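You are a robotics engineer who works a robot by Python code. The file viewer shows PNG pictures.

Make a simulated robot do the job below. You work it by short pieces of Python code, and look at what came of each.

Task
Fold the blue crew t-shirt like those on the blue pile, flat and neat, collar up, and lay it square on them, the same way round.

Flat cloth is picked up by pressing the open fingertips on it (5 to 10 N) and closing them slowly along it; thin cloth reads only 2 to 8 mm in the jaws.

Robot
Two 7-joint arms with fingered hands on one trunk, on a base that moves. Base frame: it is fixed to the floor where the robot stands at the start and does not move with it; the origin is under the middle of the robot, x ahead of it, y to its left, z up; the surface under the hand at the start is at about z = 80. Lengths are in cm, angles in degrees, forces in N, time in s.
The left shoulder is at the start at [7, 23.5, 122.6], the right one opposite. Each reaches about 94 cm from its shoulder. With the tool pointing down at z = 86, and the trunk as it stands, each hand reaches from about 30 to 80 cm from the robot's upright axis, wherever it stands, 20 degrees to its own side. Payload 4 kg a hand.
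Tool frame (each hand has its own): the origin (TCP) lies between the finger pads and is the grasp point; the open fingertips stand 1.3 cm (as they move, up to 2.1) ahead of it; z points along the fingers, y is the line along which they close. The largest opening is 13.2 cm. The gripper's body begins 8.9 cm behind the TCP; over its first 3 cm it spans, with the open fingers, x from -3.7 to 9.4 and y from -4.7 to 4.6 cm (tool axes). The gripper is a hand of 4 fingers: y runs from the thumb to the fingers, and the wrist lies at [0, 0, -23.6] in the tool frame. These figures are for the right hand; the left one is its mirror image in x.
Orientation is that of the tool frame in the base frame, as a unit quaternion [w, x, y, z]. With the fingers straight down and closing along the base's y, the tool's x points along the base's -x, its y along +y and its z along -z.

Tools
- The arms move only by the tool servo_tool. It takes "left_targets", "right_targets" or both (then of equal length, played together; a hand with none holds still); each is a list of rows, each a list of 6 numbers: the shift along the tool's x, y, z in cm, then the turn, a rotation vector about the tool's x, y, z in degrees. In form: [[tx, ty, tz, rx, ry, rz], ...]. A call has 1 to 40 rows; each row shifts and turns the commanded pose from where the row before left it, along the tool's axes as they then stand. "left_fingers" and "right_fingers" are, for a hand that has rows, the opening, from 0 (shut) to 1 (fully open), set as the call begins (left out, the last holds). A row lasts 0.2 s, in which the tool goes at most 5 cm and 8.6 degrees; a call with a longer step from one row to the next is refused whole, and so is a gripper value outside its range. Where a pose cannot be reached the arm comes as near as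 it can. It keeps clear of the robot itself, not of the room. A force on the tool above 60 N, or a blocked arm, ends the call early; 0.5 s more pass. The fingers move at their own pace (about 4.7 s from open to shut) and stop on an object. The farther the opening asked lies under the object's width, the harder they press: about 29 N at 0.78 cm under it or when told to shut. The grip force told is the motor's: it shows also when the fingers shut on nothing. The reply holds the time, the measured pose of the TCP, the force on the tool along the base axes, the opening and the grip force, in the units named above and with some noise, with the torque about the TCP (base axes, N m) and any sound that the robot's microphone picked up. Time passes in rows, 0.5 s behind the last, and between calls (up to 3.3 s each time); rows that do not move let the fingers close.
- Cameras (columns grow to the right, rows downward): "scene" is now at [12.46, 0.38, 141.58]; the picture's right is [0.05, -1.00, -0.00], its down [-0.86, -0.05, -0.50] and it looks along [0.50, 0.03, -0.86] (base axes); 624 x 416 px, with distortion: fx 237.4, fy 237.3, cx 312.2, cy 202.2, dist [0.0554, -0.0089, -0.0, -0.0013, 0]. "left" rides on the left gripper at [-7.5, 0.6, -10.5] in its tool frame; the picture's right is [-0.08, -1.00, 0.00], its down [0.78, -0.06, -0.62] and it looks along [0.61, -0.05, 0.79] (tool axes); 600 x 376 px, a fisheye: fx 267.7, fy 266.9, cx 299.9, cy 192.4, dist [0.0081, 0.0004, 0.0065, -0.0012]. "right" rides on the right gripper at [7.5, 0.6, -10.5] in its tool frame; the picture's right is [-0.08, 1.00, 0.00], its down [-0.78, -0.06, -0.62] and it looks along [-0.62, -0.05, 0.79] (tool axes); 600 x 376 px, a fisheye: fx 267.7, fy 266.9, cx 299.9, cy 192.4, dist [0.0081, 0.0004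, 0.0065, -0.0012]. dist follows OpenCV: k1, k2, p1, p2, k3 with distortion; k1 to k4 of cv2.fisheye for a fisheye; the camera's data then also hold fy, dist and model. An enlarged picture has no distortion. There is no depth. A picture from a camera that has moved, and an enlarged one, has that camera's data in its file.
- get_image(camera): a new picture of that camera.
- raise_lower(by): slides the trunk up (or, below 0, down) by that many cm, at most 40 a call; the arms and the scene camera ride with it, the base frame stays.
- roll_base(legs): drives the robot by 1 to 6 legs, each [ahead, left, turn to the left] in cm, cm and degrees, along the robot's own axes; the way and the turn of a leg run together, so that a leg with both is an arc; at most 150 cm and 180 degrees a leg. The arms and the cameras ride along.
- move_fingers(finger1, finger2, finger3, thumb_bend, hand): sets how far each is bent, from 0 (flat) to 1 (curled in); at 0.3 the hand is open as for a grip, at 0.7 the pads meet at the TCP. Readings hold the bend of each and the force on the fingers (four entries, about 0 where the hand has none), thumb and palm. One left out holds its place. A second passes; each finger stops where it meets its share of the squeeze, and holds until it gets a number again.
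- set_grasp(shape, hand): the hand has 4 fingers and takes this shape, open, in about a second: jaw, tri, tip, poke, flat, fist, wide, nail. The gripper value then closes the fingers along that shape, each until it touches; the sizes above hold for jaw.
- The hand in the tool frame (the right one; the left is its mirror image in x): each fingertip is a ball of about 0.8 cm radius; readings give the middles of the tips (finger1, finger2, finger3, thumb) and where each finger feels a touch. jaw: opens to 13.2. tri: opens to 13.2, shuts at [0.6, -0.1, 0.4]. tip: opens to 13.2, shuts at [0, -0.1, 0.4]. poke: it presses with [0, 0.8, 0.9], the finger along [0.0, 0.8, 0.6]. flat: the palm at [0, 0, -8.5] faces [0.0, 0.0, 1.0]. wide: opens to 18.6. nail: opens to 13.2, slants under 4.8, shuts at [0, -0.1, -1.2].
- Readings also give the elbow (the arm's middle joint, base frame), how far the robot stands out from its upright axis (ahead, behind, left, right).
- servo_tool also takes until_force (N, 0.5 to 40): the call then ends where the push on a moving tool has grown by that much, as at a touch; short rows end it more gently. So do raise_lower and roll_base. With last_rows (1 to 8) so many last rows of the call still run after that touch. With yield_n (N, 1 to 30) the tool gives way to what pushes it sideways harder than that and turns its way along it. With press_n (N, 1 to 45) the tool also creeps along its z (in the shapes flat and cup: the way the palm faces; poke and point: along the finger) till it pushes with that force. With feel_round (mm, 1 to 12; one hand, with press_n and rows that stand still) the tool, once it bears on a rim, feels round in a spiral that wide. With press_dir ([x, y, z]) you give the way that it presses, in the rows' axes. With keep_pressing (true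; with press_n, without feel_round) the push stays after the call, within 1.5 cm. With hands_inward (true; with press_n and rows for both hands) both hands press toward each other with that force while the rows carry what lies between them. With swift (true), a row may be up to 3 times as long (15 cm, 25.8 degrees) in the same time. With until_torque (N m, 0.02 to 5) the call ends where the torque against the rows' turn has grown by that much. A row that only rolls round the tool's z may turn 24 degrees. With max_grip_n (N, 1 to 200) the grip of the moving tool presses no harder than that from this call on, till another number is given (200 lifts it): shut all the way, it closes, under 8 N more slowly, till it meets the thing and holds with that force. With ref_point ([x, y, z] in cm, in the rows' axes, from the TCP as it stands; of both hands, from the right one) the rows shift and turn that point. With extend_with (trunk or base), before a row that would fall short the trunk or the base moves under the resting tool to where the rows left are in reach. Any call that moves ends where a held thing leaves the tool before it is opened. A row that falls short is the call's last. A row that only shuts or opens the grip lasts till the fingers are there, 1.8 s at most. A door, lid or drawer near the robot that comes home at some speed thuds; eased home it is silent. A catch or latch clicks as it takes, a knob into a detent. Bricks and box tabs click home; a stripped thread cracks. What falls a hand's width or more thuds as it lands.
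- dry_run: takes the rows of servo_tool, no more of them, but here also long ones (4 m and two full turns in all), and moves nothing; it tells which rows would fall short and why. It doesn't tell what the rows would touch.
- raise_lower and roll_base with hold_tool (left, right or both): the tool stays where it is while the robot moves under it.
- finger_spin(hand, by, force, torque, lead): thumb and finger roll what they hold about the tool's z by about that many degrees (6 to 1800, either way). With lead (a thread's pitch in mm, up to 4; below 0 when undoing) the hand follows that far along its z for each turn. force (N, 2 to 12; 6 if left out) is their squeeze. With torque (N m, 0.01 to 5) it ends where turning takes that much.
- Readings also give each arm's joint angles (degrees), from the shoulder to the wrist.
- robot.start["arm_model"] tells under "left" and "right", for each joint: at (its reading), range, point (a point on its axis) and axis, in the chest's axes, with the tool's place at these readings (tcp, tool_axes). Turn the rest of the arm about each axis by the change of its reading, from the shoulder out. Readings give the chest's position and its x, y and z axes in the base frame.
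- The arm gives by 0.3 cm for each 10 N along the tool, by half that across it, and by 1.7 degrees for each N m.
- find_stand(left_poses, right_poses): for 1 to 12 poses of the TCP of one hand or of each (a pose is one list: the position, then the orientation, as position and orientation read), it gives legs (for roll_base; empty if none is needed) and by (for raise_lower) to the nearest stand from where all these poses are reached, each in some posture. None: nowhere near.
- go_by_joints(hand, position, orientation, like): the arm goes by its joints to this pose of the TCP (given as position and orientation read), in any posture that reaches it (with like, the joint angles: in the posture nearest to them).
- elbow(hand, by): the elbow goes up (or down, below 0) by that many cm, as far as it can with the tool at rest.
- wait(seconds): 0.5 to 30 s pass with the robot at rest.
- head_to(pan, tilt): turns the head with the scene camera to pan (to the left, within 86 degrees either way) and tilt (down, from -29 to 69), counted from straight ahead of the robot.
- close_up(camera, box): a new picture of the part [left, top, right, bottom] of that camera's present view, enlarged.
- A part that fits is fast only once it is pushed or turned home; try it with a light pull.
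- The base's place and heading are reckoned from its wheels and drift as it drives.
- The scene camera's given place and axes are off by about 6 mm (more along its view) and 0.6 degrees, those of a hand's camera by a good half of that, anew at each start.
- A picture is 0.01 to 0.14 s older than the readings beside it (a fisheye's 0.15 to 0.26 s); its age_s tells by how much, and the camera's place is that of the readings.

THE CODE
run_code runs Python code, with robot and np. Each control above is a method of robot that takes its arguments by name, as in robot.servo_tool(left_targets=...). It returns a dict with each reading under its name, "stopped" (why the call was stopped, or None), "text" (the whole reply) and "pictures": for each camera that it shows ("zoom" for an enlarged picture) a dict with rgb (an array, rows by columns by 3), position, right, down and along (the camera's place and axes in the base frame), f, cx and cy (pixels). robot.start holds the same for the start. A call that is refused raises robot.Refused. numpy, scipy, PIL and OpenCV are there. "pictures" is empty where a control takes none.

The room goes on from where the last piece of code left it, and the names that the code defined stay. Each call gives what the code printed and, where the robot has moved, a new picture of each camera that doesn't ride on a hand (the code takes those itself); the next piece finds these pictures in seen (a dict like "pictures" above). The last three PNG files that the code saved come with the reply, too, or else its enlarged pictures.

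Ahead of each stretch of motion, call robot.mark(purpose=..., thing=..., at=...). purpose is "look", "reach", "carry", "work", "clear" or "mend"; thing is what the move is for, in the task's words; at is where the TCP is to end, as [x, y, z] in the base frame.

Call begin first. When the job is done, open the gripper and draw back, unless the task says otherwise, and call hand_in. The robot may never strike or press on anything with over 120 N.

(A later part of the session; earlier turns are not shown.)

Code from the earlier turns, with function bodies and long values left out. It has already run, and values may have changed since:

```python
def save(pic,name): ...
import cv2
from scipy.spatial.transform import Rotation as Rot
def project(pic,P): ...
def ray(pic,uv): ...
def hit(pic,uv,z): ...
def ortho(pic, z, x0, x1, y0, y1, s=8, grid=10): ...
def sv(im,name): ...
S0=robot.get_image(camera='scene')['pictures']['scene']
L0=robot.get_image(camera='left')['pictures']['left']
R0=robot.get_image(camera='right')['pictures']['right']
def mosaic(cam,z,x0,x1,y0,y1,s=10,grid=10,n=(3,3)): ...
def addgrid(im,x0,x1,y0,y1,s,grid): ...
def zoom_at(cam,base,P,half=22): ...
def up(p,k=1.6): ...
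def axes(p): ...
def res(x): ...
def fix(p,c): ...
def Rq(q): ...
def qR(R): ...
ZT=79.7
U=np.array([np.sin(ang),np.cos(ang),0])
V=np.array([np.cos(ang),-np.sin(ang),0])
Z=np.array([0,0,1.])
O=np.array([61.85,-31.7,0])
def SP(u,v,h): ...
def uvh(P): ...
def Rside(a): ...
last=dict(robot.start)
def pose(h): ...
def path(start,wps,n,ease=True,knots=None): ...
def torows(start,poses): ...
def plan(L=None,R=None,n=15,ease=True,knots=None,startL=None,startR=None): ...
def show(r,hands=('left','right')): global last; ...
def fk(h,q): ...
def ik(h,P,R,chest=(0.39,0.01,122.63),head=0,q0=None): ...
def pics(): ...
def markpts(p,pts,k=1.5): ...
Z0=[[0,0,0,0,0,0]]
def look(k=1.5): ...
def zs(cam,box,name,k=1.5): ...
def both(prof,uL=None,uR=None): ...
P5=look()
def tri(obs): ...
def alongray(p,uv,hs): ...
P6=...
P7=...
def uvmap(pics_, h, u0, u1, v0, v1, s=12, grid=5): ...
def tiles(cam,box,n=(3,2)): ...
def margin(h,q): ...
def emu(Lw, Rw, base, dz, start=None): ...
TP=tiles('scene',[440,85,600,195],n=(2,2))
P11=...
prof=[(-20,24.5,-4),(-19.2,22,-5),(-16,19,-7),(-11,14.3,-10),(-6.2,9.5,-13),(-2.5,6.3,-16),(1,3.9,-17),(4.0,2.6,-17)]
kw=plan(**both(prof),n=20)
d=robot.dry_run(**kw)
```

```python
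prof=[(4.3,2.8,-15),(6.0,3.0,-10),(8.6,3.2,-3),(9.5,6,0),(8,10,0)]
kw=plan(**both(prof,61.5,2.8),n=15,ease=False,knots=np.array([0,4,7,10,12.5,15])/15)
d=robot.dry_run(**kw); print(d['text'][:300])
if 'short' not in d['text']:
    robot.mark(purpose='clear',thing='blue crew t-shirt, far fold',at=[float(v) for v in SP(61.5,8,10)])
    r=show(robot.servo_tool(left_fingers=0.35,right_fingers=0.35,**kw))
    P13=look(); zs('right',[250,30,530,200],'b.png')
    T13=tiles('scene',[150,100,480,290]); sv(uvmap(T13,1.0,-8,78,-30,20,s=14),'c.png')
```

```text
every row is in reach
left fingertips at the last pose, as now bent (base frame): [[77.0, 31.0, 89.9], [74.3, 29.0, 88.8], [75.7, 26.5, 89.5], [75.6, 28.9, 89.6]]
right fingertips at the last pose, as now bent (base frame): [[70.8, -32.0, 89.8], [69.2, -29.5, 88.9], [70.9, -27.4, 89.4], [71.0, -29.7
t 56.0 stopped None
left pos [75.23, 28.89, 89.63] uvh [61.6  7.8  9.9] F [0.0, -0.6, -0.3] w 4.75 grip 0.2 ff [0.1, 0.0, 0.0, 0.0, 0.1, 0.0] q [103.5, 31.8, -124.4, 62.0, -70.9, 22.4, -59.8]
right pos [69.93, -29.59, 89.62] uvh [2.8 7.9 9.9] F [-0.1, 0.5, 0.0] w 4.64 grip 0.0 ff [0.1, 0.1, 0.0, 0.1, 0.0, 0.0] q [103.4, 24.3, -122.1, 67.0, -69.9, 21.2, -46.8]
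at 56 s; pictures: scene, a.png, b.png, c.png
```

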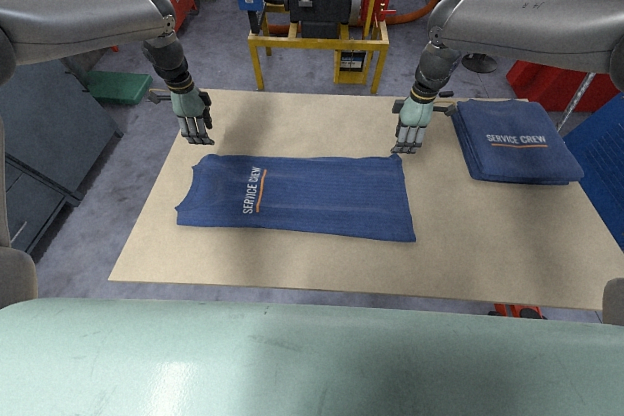

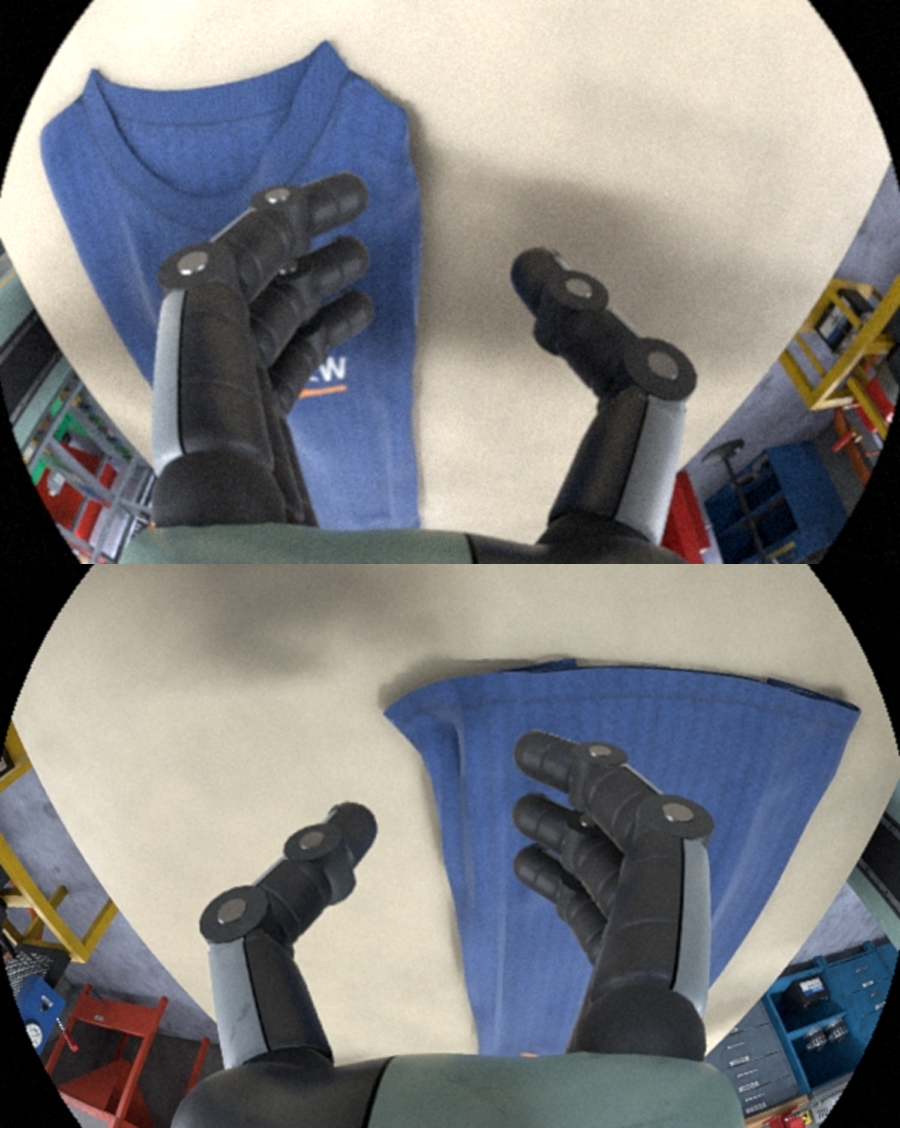

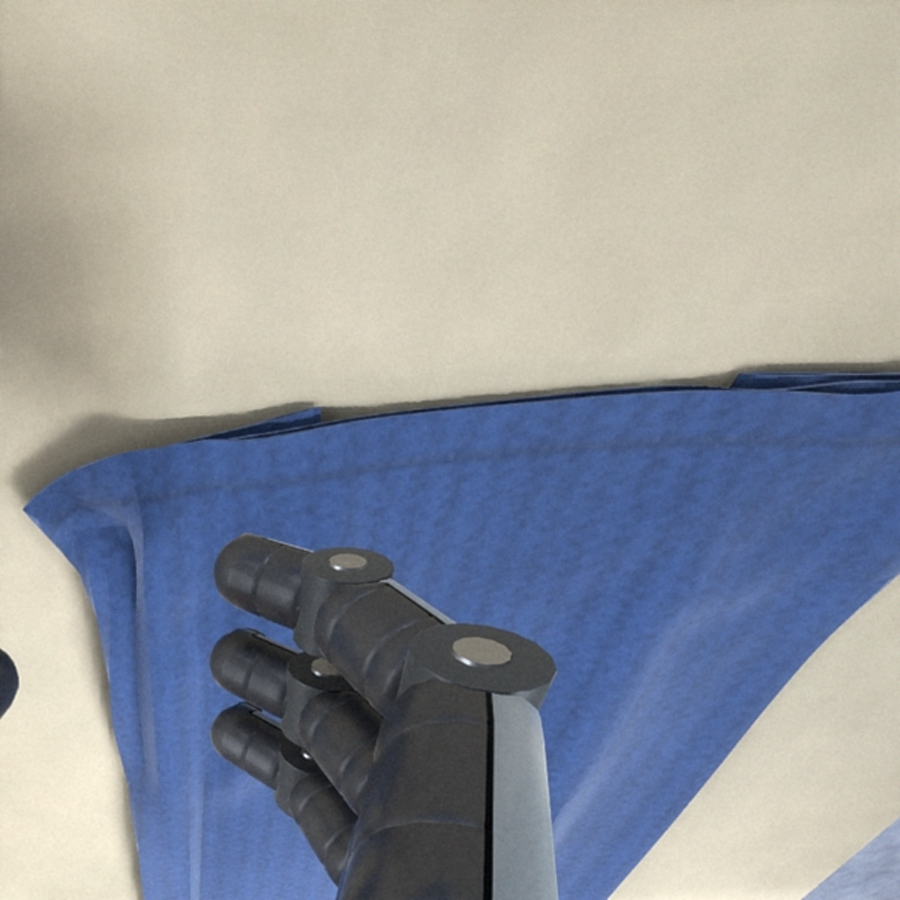

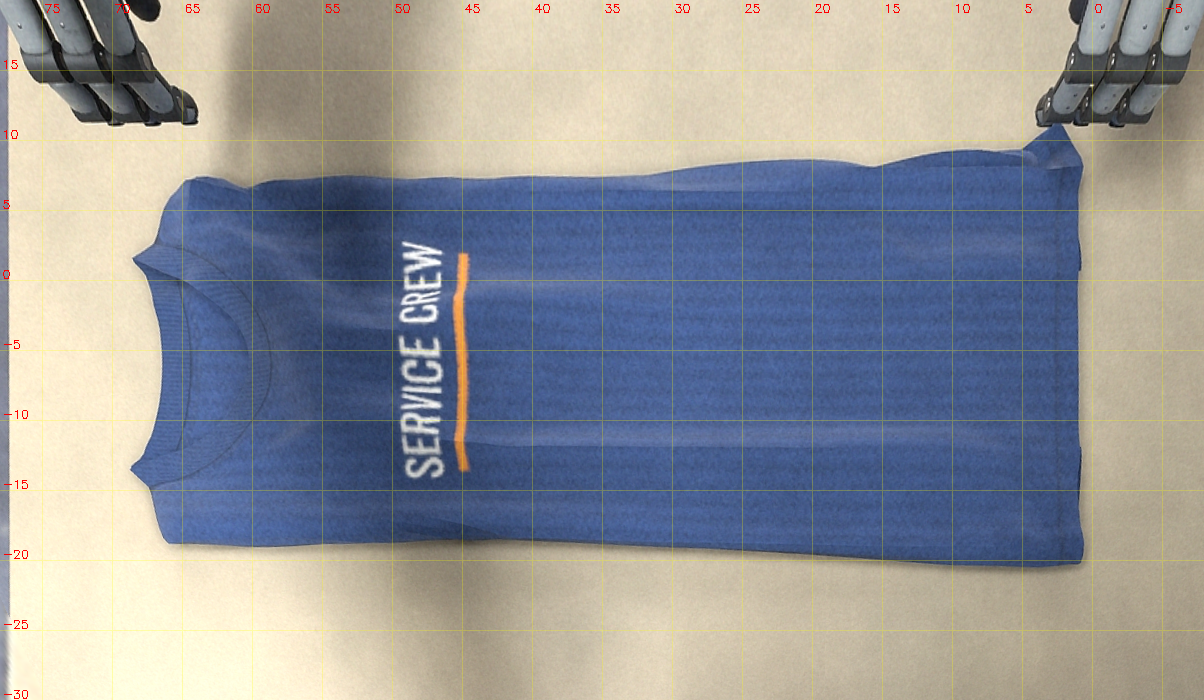

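```python
sv(np.hstack([uvmap([fix(R0,'right')],4.3,-55,-10,-5,45,s=14),uvmap([fix(z,'scene') for z in TP],4.3,-55,-10,-5,45,s=14)]),'a.png')
zc=zs('scene',[360,135,440,185],'b.png')
print('peak',np.round(uvh(tri([(P13['right'],np.array([385,713-564])/1.5),(P13['scene'],project(P13['scene'],SP(2.3,11.2,1.0))[0])])[0]),1))
print('right',np.round(uvh(hit(P13['right'],np.array([[576,660-564],[770,679-564],[859,710-564],[660,668-564]])/1.5,ZT+.7)),1))
print('left',np.round(uvh(hit(P13['left'],np.array([[326,41],[94,69],[410,112],[42,132],[215,88]])/1.5,ZT+1)),1))
```

```text
peak [ 1.9 11.2  0.5]
right [[ -0.8   1.2   0.7]
 [ -0.8 -11.3   0.7]
 [  0.2 -21.3   0.7]
 [ -0.6  -3.4   0.7]]
left [[ 68.    1.6   1. ]
 [ 68.5 -13.4   1. ]
 [ 64.5   5.7   1. ]
 [ 65.3 -20.4   1. ]
 [ 66.1  -4.7   1. ]]
at 56 s; pictures: a.png, b.png
```

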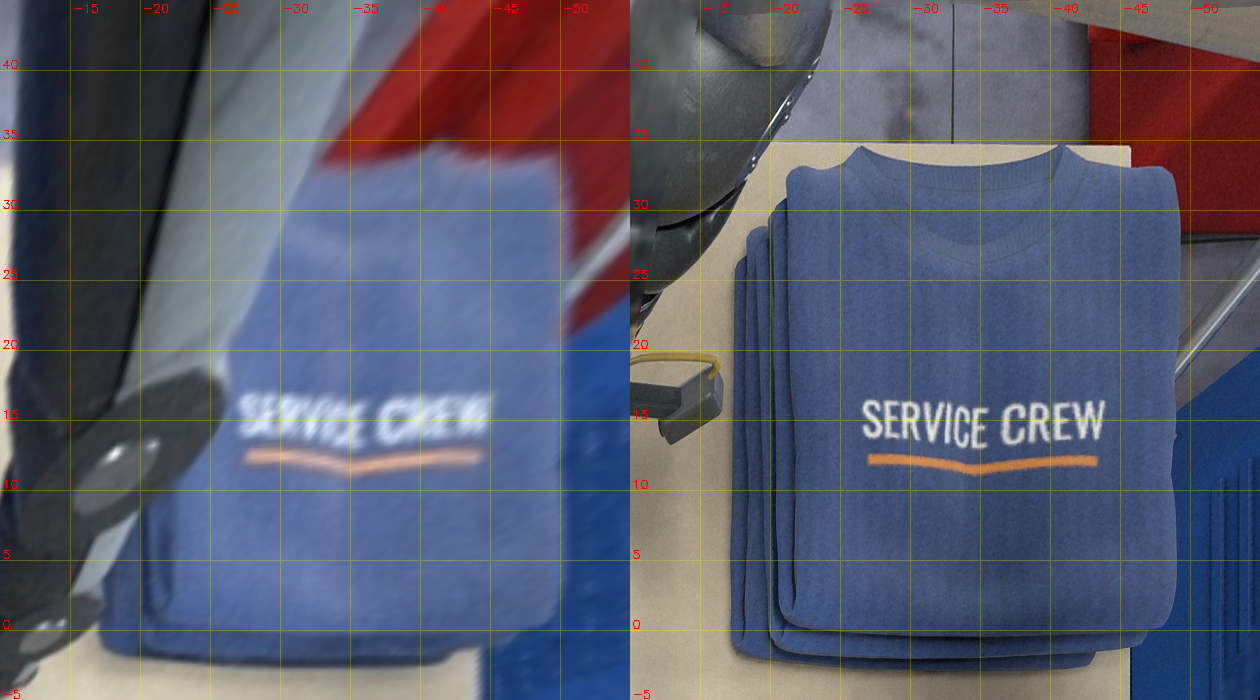

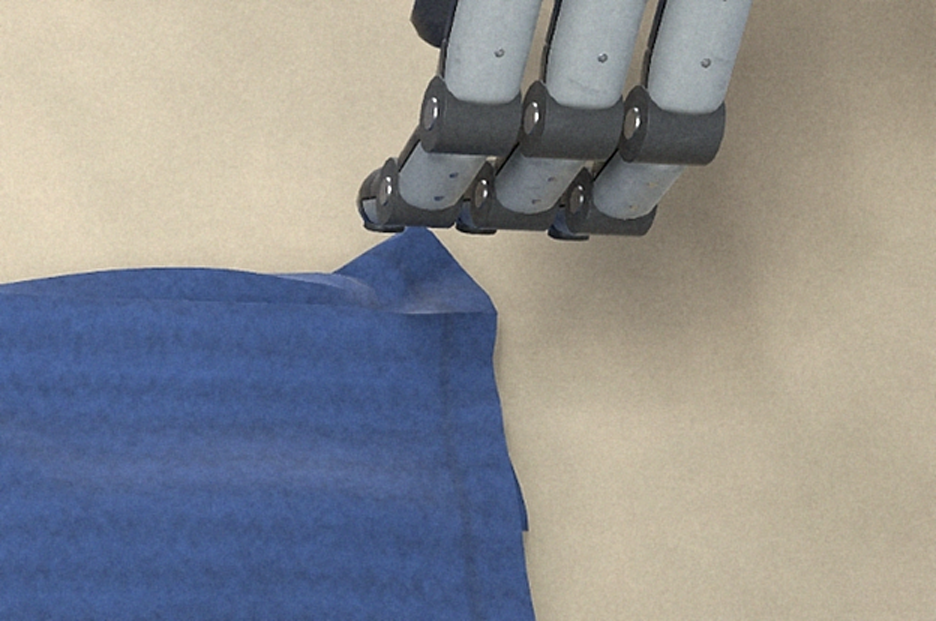

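```python
robot.mark(purpose='look',thing='floor on the way to the blue pile',at=last['right_position'])
r=robot.head_to(pan=-48,tilt=62); show(r,())
SH=robot.get_image(camera='scene')['pictures']['scene']
TH=tiles('scene',[150,120,624,416],n=(2,2))
sv(up(SH,2),'a.png')
sv(uvmap(TH,-79.7+3,-120,60,-130,20,s=6,grid=10),'b.png')
```

```text
t 57.5 stopped None
at 58 s; pictures: scene, a.png, b.png
```

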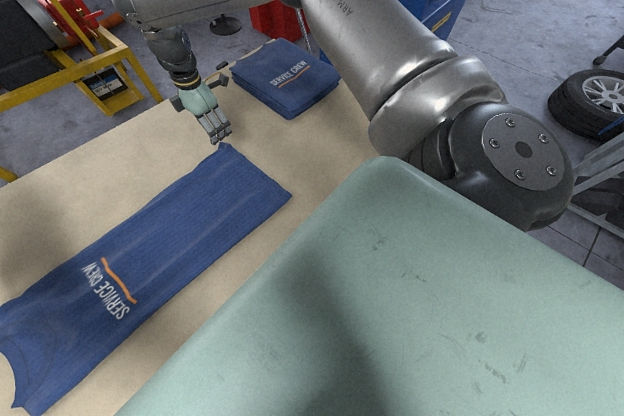

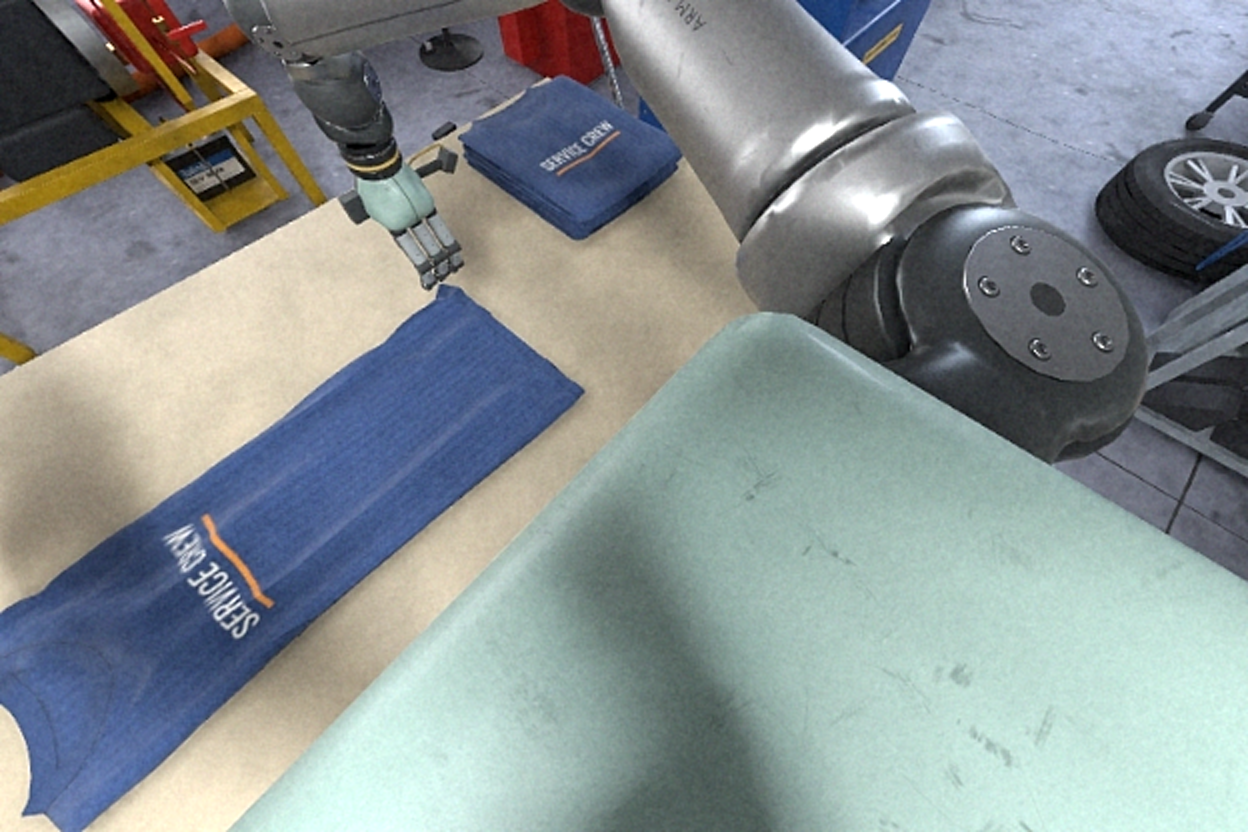

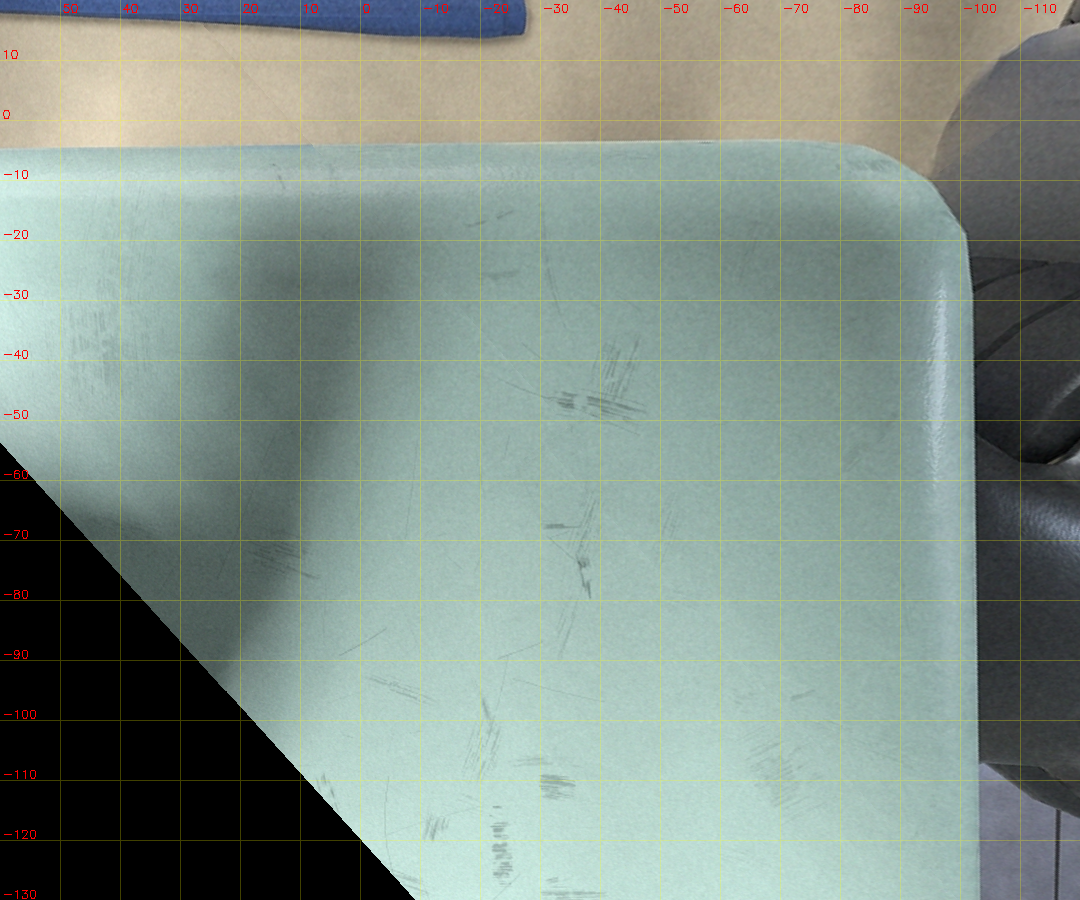

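```python
hf=-79.7+3
ims=[uvmap([p],hf,-110,70,-130,20,s=3.5,grid=20) for p in (L0,P11['left'],P7['left'],S0,P5['left'],P6['left'])]
sv(np.vstack([np.hstack(ims[:2]),np.hstack(ims[2:4]),np.hstack(ims[4:])]),'a.png')
sv(cv2.resize(np.asarray(L0['rgb'])[120:376,250:600].astype(np.uint8),None,fx=3,fy=3,interpolation=cv2.INTER_CUBIC),'b.png')
```

```text
at 58 s; pictures: a.png, b.png
```

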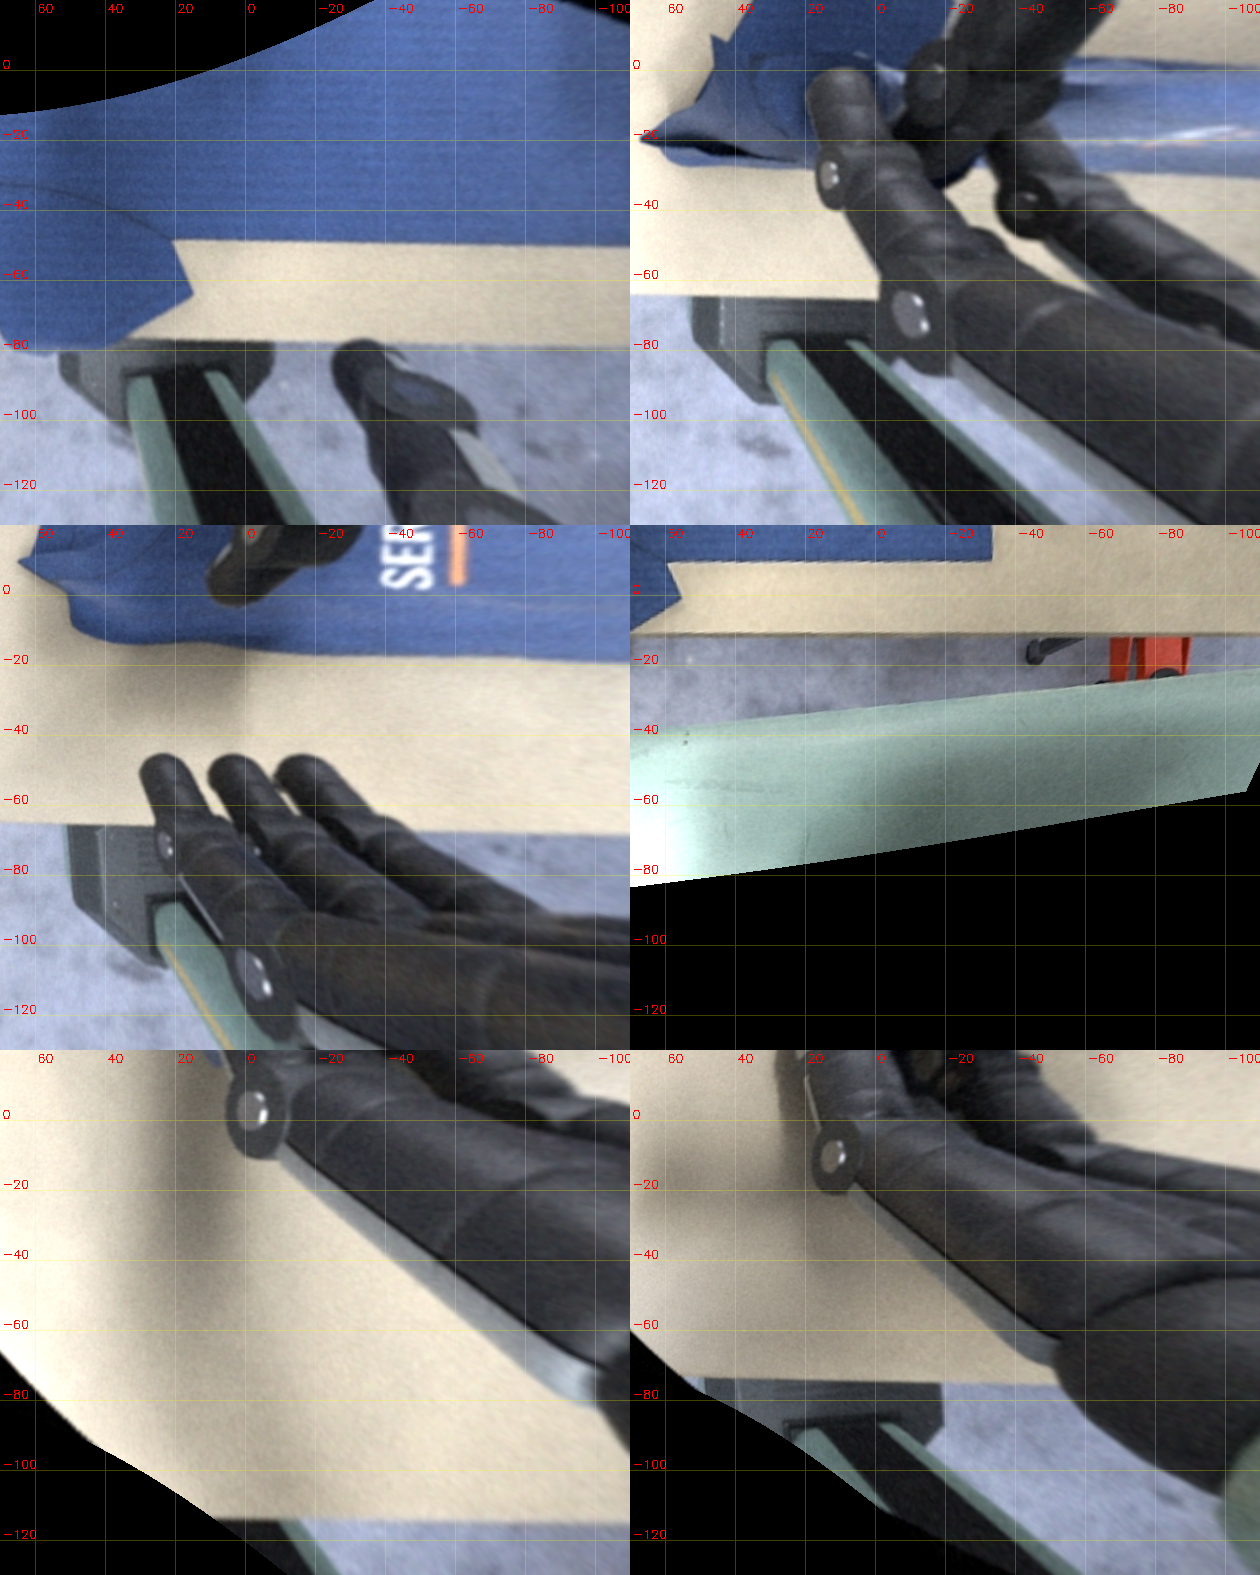

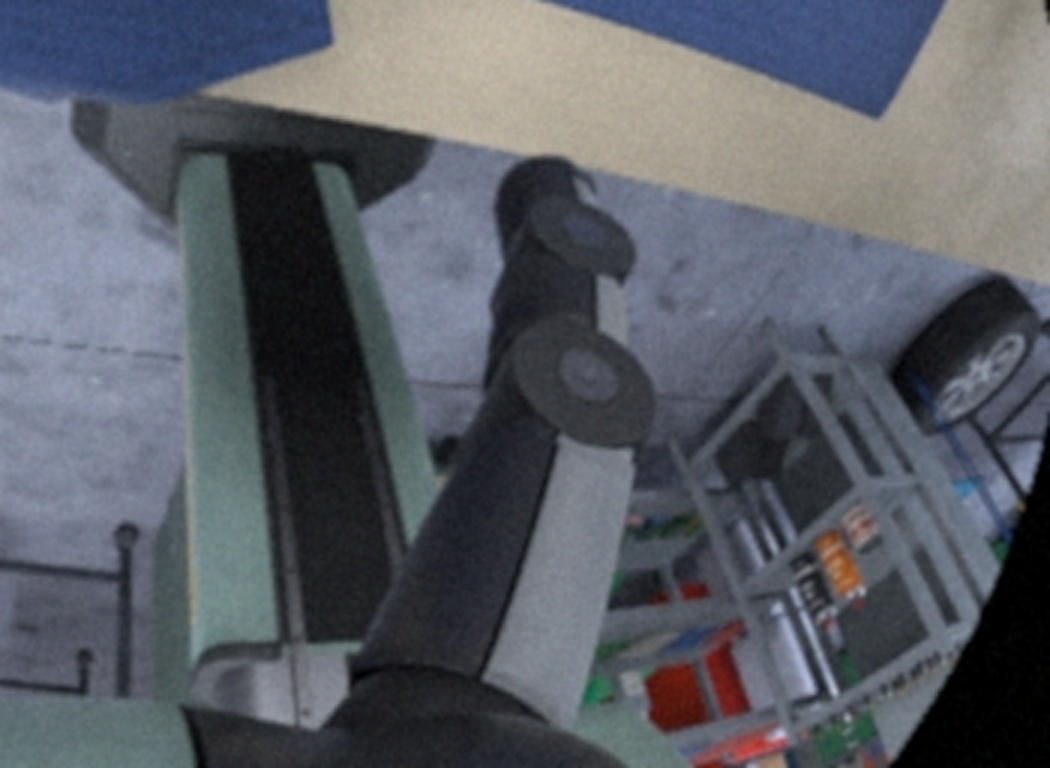

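```python
def Rpk(phi,a):
    # phi: collar direction, degrees from V toward U ; a: tilt of the fingers toward the collar direction
    p=np.radians(phi); e=np.cos(p)*V+np.sin(p)*U; a=np.radians(a)
    z=np.sin(a)*e-np.cos(a)*Z; y=-np.cos(a)*e-np.sin(a)*Z
    return Rot.from_matrix(np.stack([np.cross(y,z),y,z],1))
def pk(prof,half):
    L=[];R=[]
    for u,v,h,phi,a in prof:
        p=np.radians(phi); n=-np.sin(p)*V+np.cos(p)*U; c=SP(u,v,h)
        L.append((c+half*n,Rpk(phi,a))); R.append((c-half*n,Rpk(phi,a)))
    return dict(L=L,R=R)
w=pk([(32.7,-5.6,10,90,0),(32.7,-5.6,2.2,90,0),(32.7,-5.6,12,90,0),(32.7,-5.6,24,90,0)],9.2)
print('grasp',emu(w['L'],w['R'],(0,0,0),0))
for l,r_ in zip(w['L'],w['R']): print(ik('left',*l,chest=(7.4,0.2,122.6),head=-5),ik('right',*r_,chest=(7.4,0.2,122.6),head=-5))
for dz in (8,14,20):
    w=pk([(32.7,-5.6,10+dz,90,0),(32.7,-5.6,36,90,0),(31,-5,39,70,8),(28,-3,40,40,25),(24,0,40,10,40)],9.2)
    print('lift',dz,emu(w['L'],w['R'],(0,0,0),dz))
bx=np.array([*last['robot x, y, heading'][:2],0.]); print('base uv',uvh(bx))
for ub,vb,hd,dz in ((-22,-56,-8,14),(-22,-56,-8,8),(-22,-53,-8,14),(-24,-55,-5,14)):
    t=(O+ub*U+vb*V)-bx
    w=pk([(-32,10,40,0,40),(-34.3,36,40,0,55),(-34.3,35,37,0,55),(-34.3,27,29,0,55),(-34.3,15,18,0,55),(-34.3,4,7,0,55),(-34.3,-3,7.5,0,50),(-34.3,-8,16,0,40)],9.2)
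    print('lay',ub,vb,hd,dz,emu(w['L'],w['R'],(t[0],t[1],hd),dz))
```

```text
grasp every row is in reach
(array([ 111.,   17., -117.,  116.,  -63.,    9.,   96.]), 0.0) (array([ 103.,  -13., -126.,   54.,  -64.,   33., -109.]), 0.0)
(array([  98.,   17., -118.,  111.,  -63.,   -1.,   92.]), 0.0) (array([  92.,  -14., -126.,   46.,  -64.,   26., -114.]), 0.0)
(array([ 114.,   18., -117.,  117.,  -63.,   12.,   97.]), 0.0) (array([ 106.,  -13., -127.,   56.,  -64.,   35., -108.]), 0.0)
(array([ 130.,   19., -114.,  118.,  -64.,   29.,   97.]), 0.0) (array([ 121.,  -14., -133.,   58.,  -61.,   52., -106.]), 0.0)
lift 8 every row is in reach
lift 14 every row is in reach
lift 20 every row is in reach
base uv [ 27.29729162 -57.31992996 -79.7       ]
lay -22 -56 -8 14 every row is in reach
lay -22 -56 -8 8 every row is in reach
lay -22 -53 -8 14 every row is in reach
lay -24 -55 -5 14 every row is in reach
at 58 s; pictures: scene
```

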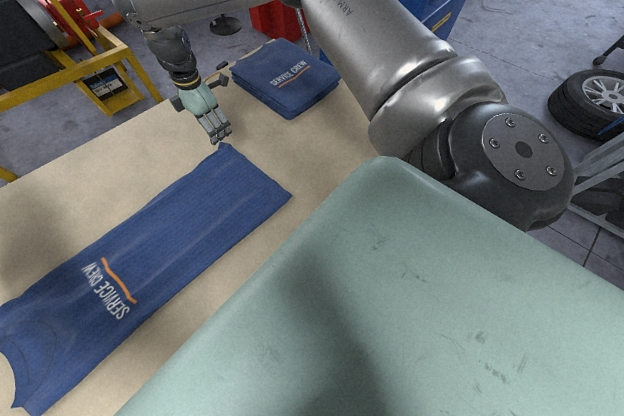

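```python
robot.mark(purpose='reach',thing='blue crew t-shirt, cross fold line at both edges',at=[float(v) for v in SP(32.7,3.6,2.2)])
r=robot.head_to(pan=0,tilt=57); show(r,())
w=pk([(32.7,-5.6,7.5,90,-1)],9.2)
kw=plan(**w,n=16)
d=robot.dry_run(**kw); print(d['text'][:200])
if 'short' not in d['text']:
    r=show(robot.servo_tool(left_fingers=0.55,right_fingers=0.55,**kw))
    P14=look()
    sv(np.hstack([uvmap([P14['left']],1.0,12,55,-28,18,s=14),uvmap([P14['right']],1.0,12,55,-28,18,s=14)]),'b.png')
```

```text
t 59.1 stopped None
every row is in reach
left fingertips at the last pose, as now bent (base frame): [[47.6, -0.8, 86.8], [49.9, -1.1, 86.8], [52.2, -1.2, 86.8], [50.4, 5.3, 86.9]]
right fingertips at the last pose, as 
t 63.4 stopped None
left pos [50.09, 2.1, 87.23] uvh [ 32.6 -14.8   7.5] F [-0.2, -0.1, 0.0] w 7.16 grip 0.1 ff [0.1, 0.0, 0.0, 0.1, 0.0, 0.0] q [102.0, 19.8, -111.0, 115.4, -69.3, 3.0, 94.2]
right pos [68.34, 0.51, 87.07] uvh [32.7  3.5  7.4] F [0.0, 0.0, 0.2] w 7.16 grip 0.1 ff [0.1, 0.0, 0.0, 0.1, 0.0, 0.1] q [101.7, -13.6, -127.8, 54.4, -62.9, 31.5, -108.2]
at 63 s; pictures: scene, a.png, b.png
```

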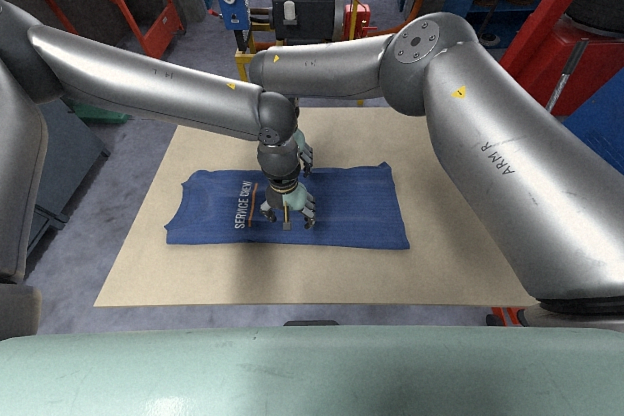

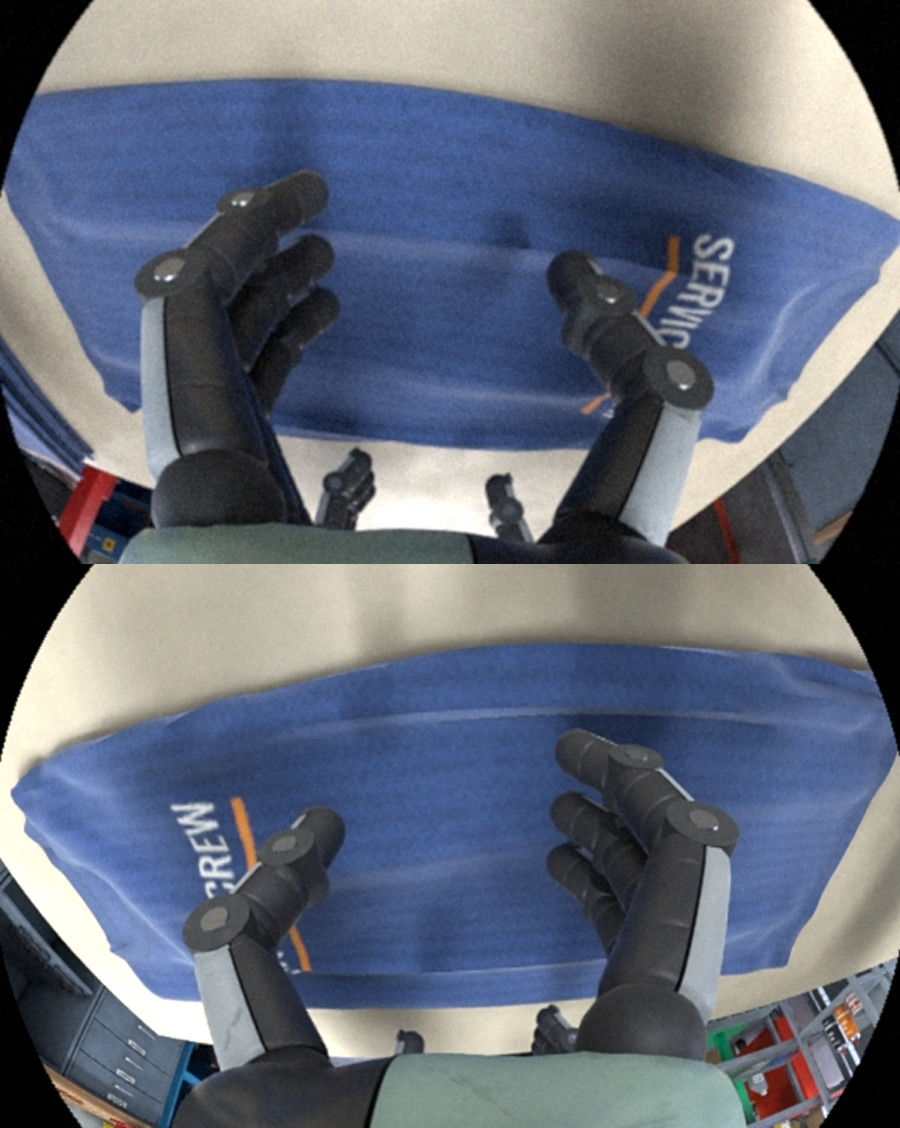

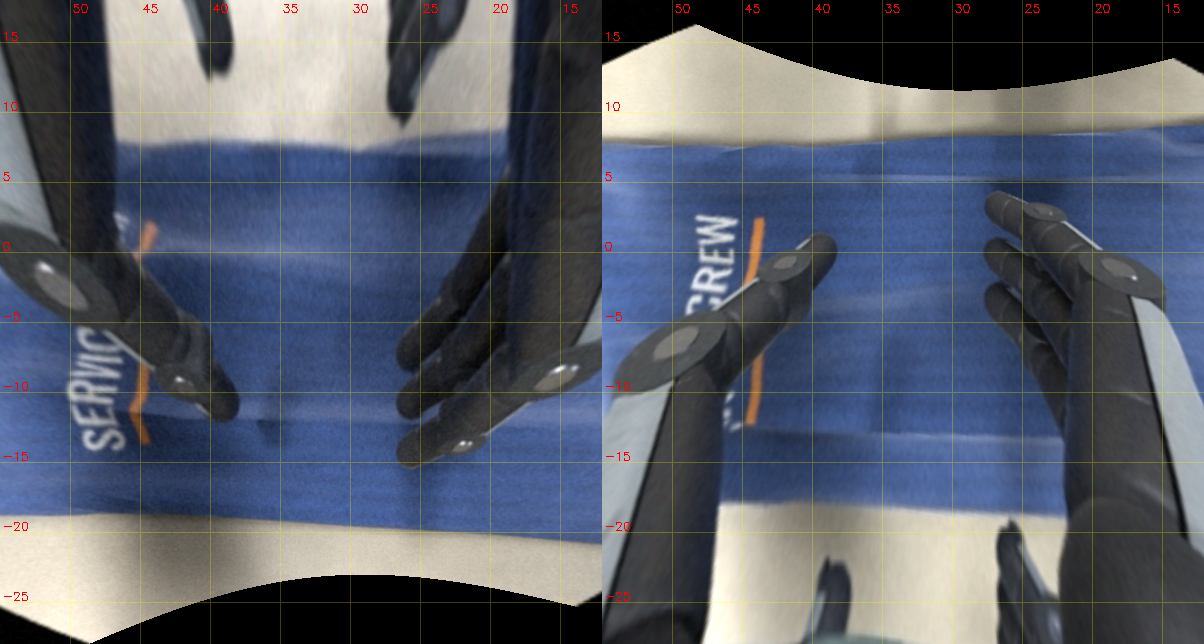

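```python
kw=plan(L=[(SP(32.5,-15.1,2.7),Rpk(90,-1))],R=[(SP(32.0,3.9,2.5),Rpk(90,-1))],n=5)
r=show(robot.servo_tool(**kw))
r=show(robot.servo_tool(left_targets=Z0*5,right_targets=Z0*5,press_n=8)); print(r['left_torque'],r['right_torque'])
if r['left_ft_force'][2]>5 and r['right_ft_force'][2]>5:
    r=show(robot.servo_tool(left_targets=Z0*15,right_targets=Z0*15,left_fingers=0,right_fingers=0,press_n=8))
    print(r['left_fingertips'],r['right_fingertips'])
P15=look(); zs('left',[200,50,400,220],'b.png'); zs('right',[200,50,400,220],'c.png');
```

```text
t 64.9 stopped None
left pos [49.81, 2.05, 82.46] uvh [ 32.5 -15.    2.8] F [-0.2, 0.1, -0.1] w 7.16 grip 0.1 ff [0.0, 0.0, 0.0, 0.0, 0.0, 0.1] q [96.4, 18.5, -114.2, 112.4, -66.4, -2.6, 92.1]
right pos [68.64, -0.24, 82.29] uvh [31.9  3.9  2.6] F [-0.3, 0.3, 0.1] w 7.16 grip 0.0 ff [0.0, 0.0, 0.0, 0.1, 0.0, 0.0] q [94.9, -13.6, -127.8, 49.5, -62.2, 27.5, -111.5]
t 66.4 stopped None
left pos [49.78, 2.01, 81.96] uvh [ 32.5 -15.1   2.3] F [-0.3, 0.9, 9.0] w 7.29 grip 0.1 ff [0.0, 0.1, 0.0, 0.1, 0.0, 0.0] q [95.7, 18.6, -114.5, 112.1, -65.7, -3.6, 91.5]
right pos [68.66, -0.19, 81.89] uvh [32.   3.9  2.2] F [-0.3, 0.2, 7.8] w 7.18 grip 0.0 ff [0.0, 0.0, 0.0, 0.0, 0.0, 0.1] q [94.1, -14.4, -128.6, 48.1, -62.0, 27.7, -111.7]
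[0.0, -0.03, 0.0] [-0.2, 0.03, -0.01]
t 73.4 stopped None
left pos [49.84, 1.94, 81.96] uvh [ 32.4 -15.    2.3] F [1.5, -0.4, 8.8] w 0.54 grip 28.6 ff [0.0, 0.0, 0.1, 0.1, 0.0, 0.0] q [95.6, 18.5, -114.4, 111.9, -66.0, -3.6, 91.5]
right pos [68.67, -0.19, 81.98] uvh [32.   3.9  2.3] F [0.1, 0.7, 7.6] w 0.38 grip 28.9 ff [0.0, 0.0, 0.1, 0.0, 0.0, 0.0] q [94.3, -13.9, -128.3, 48.7, -61.8, 27.6, -111.7]
[[-2.3, -0.4, 0.5], [-0.03, 0.21, 0.5], [2.29, -0.09, 0.27], [-0.05, -1.89, 0.35]] [[2.32, -0.69, -0.02], [-0.03, 0.71, 0.5], [-2.32, 0.01, 0.41], [0.02, -1.7, 0.33]]
at 74 s; pictures: scene, a.png, b.png, c.png
```

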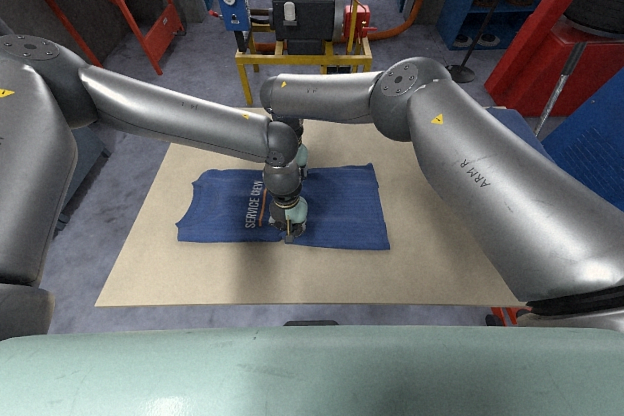

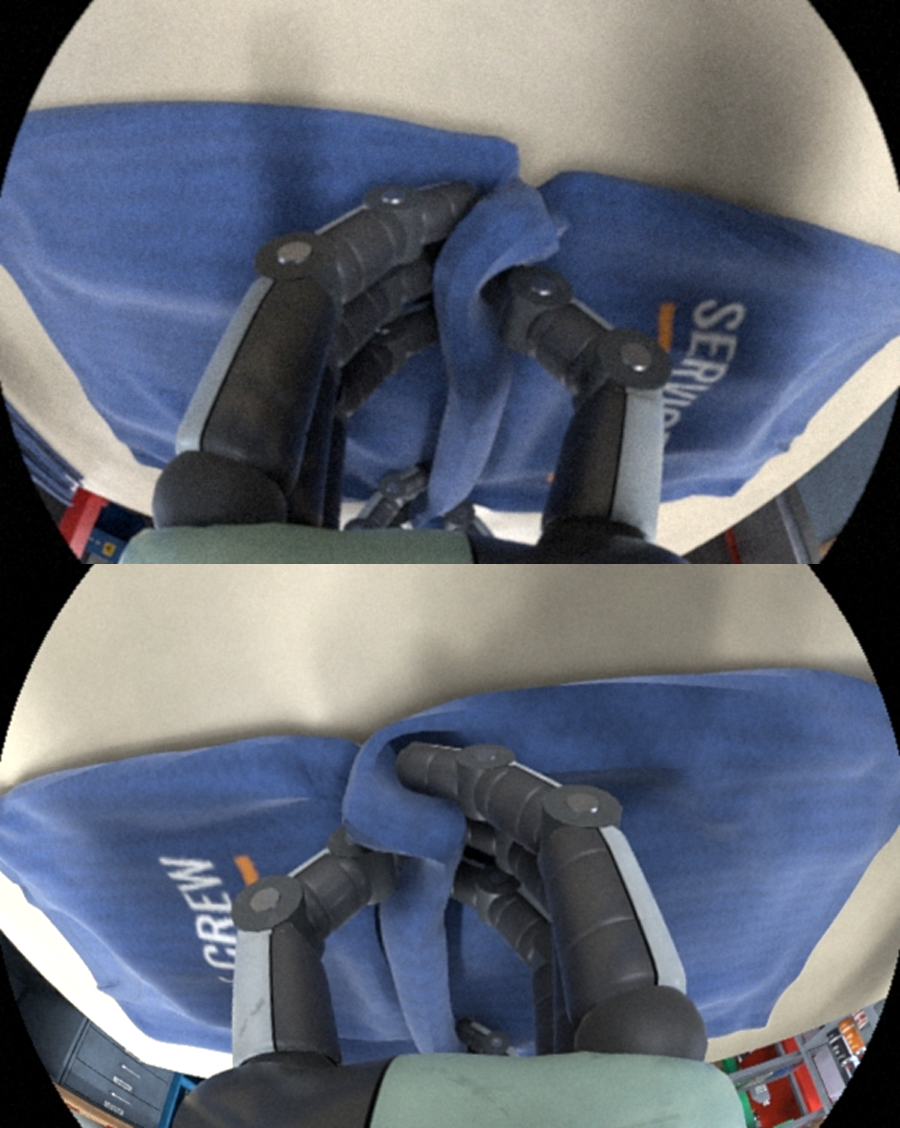

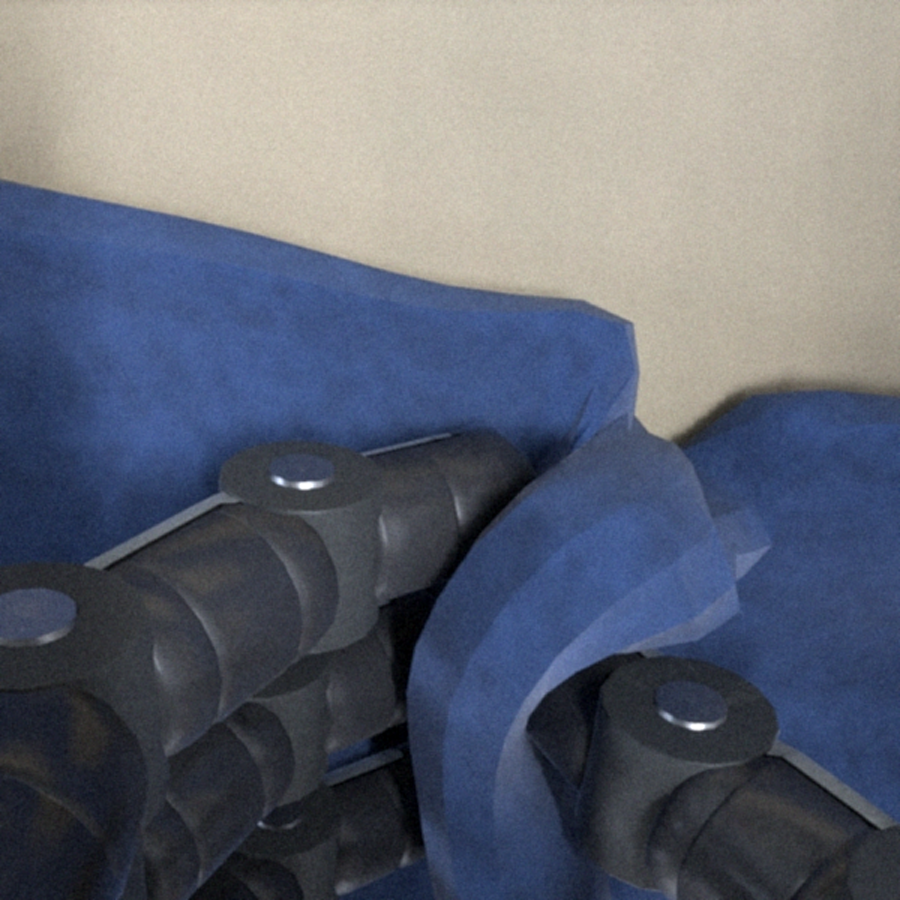

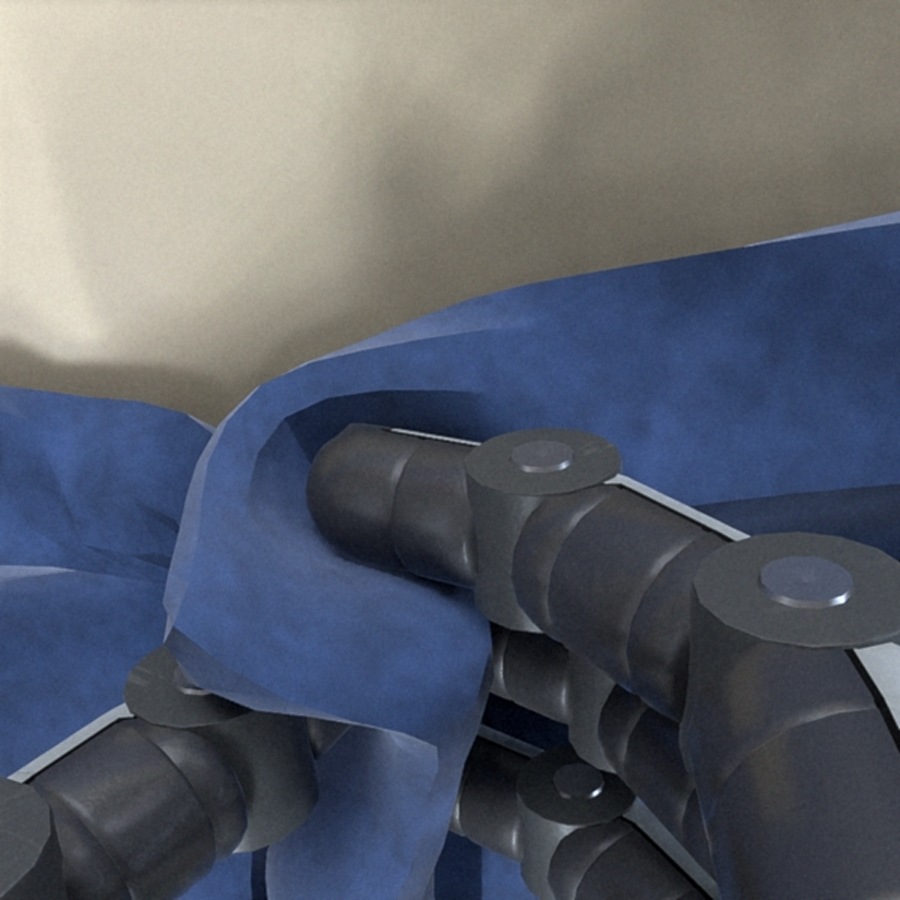

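```python
robot.mark(purpose='carry',thing='blue crew t-shirt, folded in half, to the blue pile',at=[float(v) for v in SP(-43.5,4,7)])
kw=plan(L=[(SP(32.4,-15.2,6),Rpk(90,-1)),(SP(32.6,-15.3,24),Rpk(90,0))],R=[(SP(32.0,4.1,6),Rpk(90,-1)),(SP(32.3,4.2,24),Rpk(90,0))],n=16)
r=show(robot.servo_tool(**kw))
P16=look(); zs('scene',[180,100,440,280],'c.png',1.8);
```

```text
t 77.2 stopped None
left pos [49.66, 2.26, 103.35] uvh [ 32.7 -15.2  23.6] F [1.2, -0.7, -1.1] w 0.49 grip 29.0 ff [0.0, 0.0, 0.0, 0.1, 0.0, 0.0] q [126.3, 20.8, -108.5, 119.3, -68.9, 26.9, 97.9]
right pos [68.98, 0.07, 103.25] uvh [32.3  4.2 23.5] F [-1.4, 0.1, -0.3] w 0.24 grip 29.3 ff [0.0, 0.1, 0.1, 0.0, 0.1, 0.1] q [117.5, -13.4, -125.8, 53.0, -72.0, 46.2, -114.3]
at 78 s; pictures: scene, a.png, c.png
```

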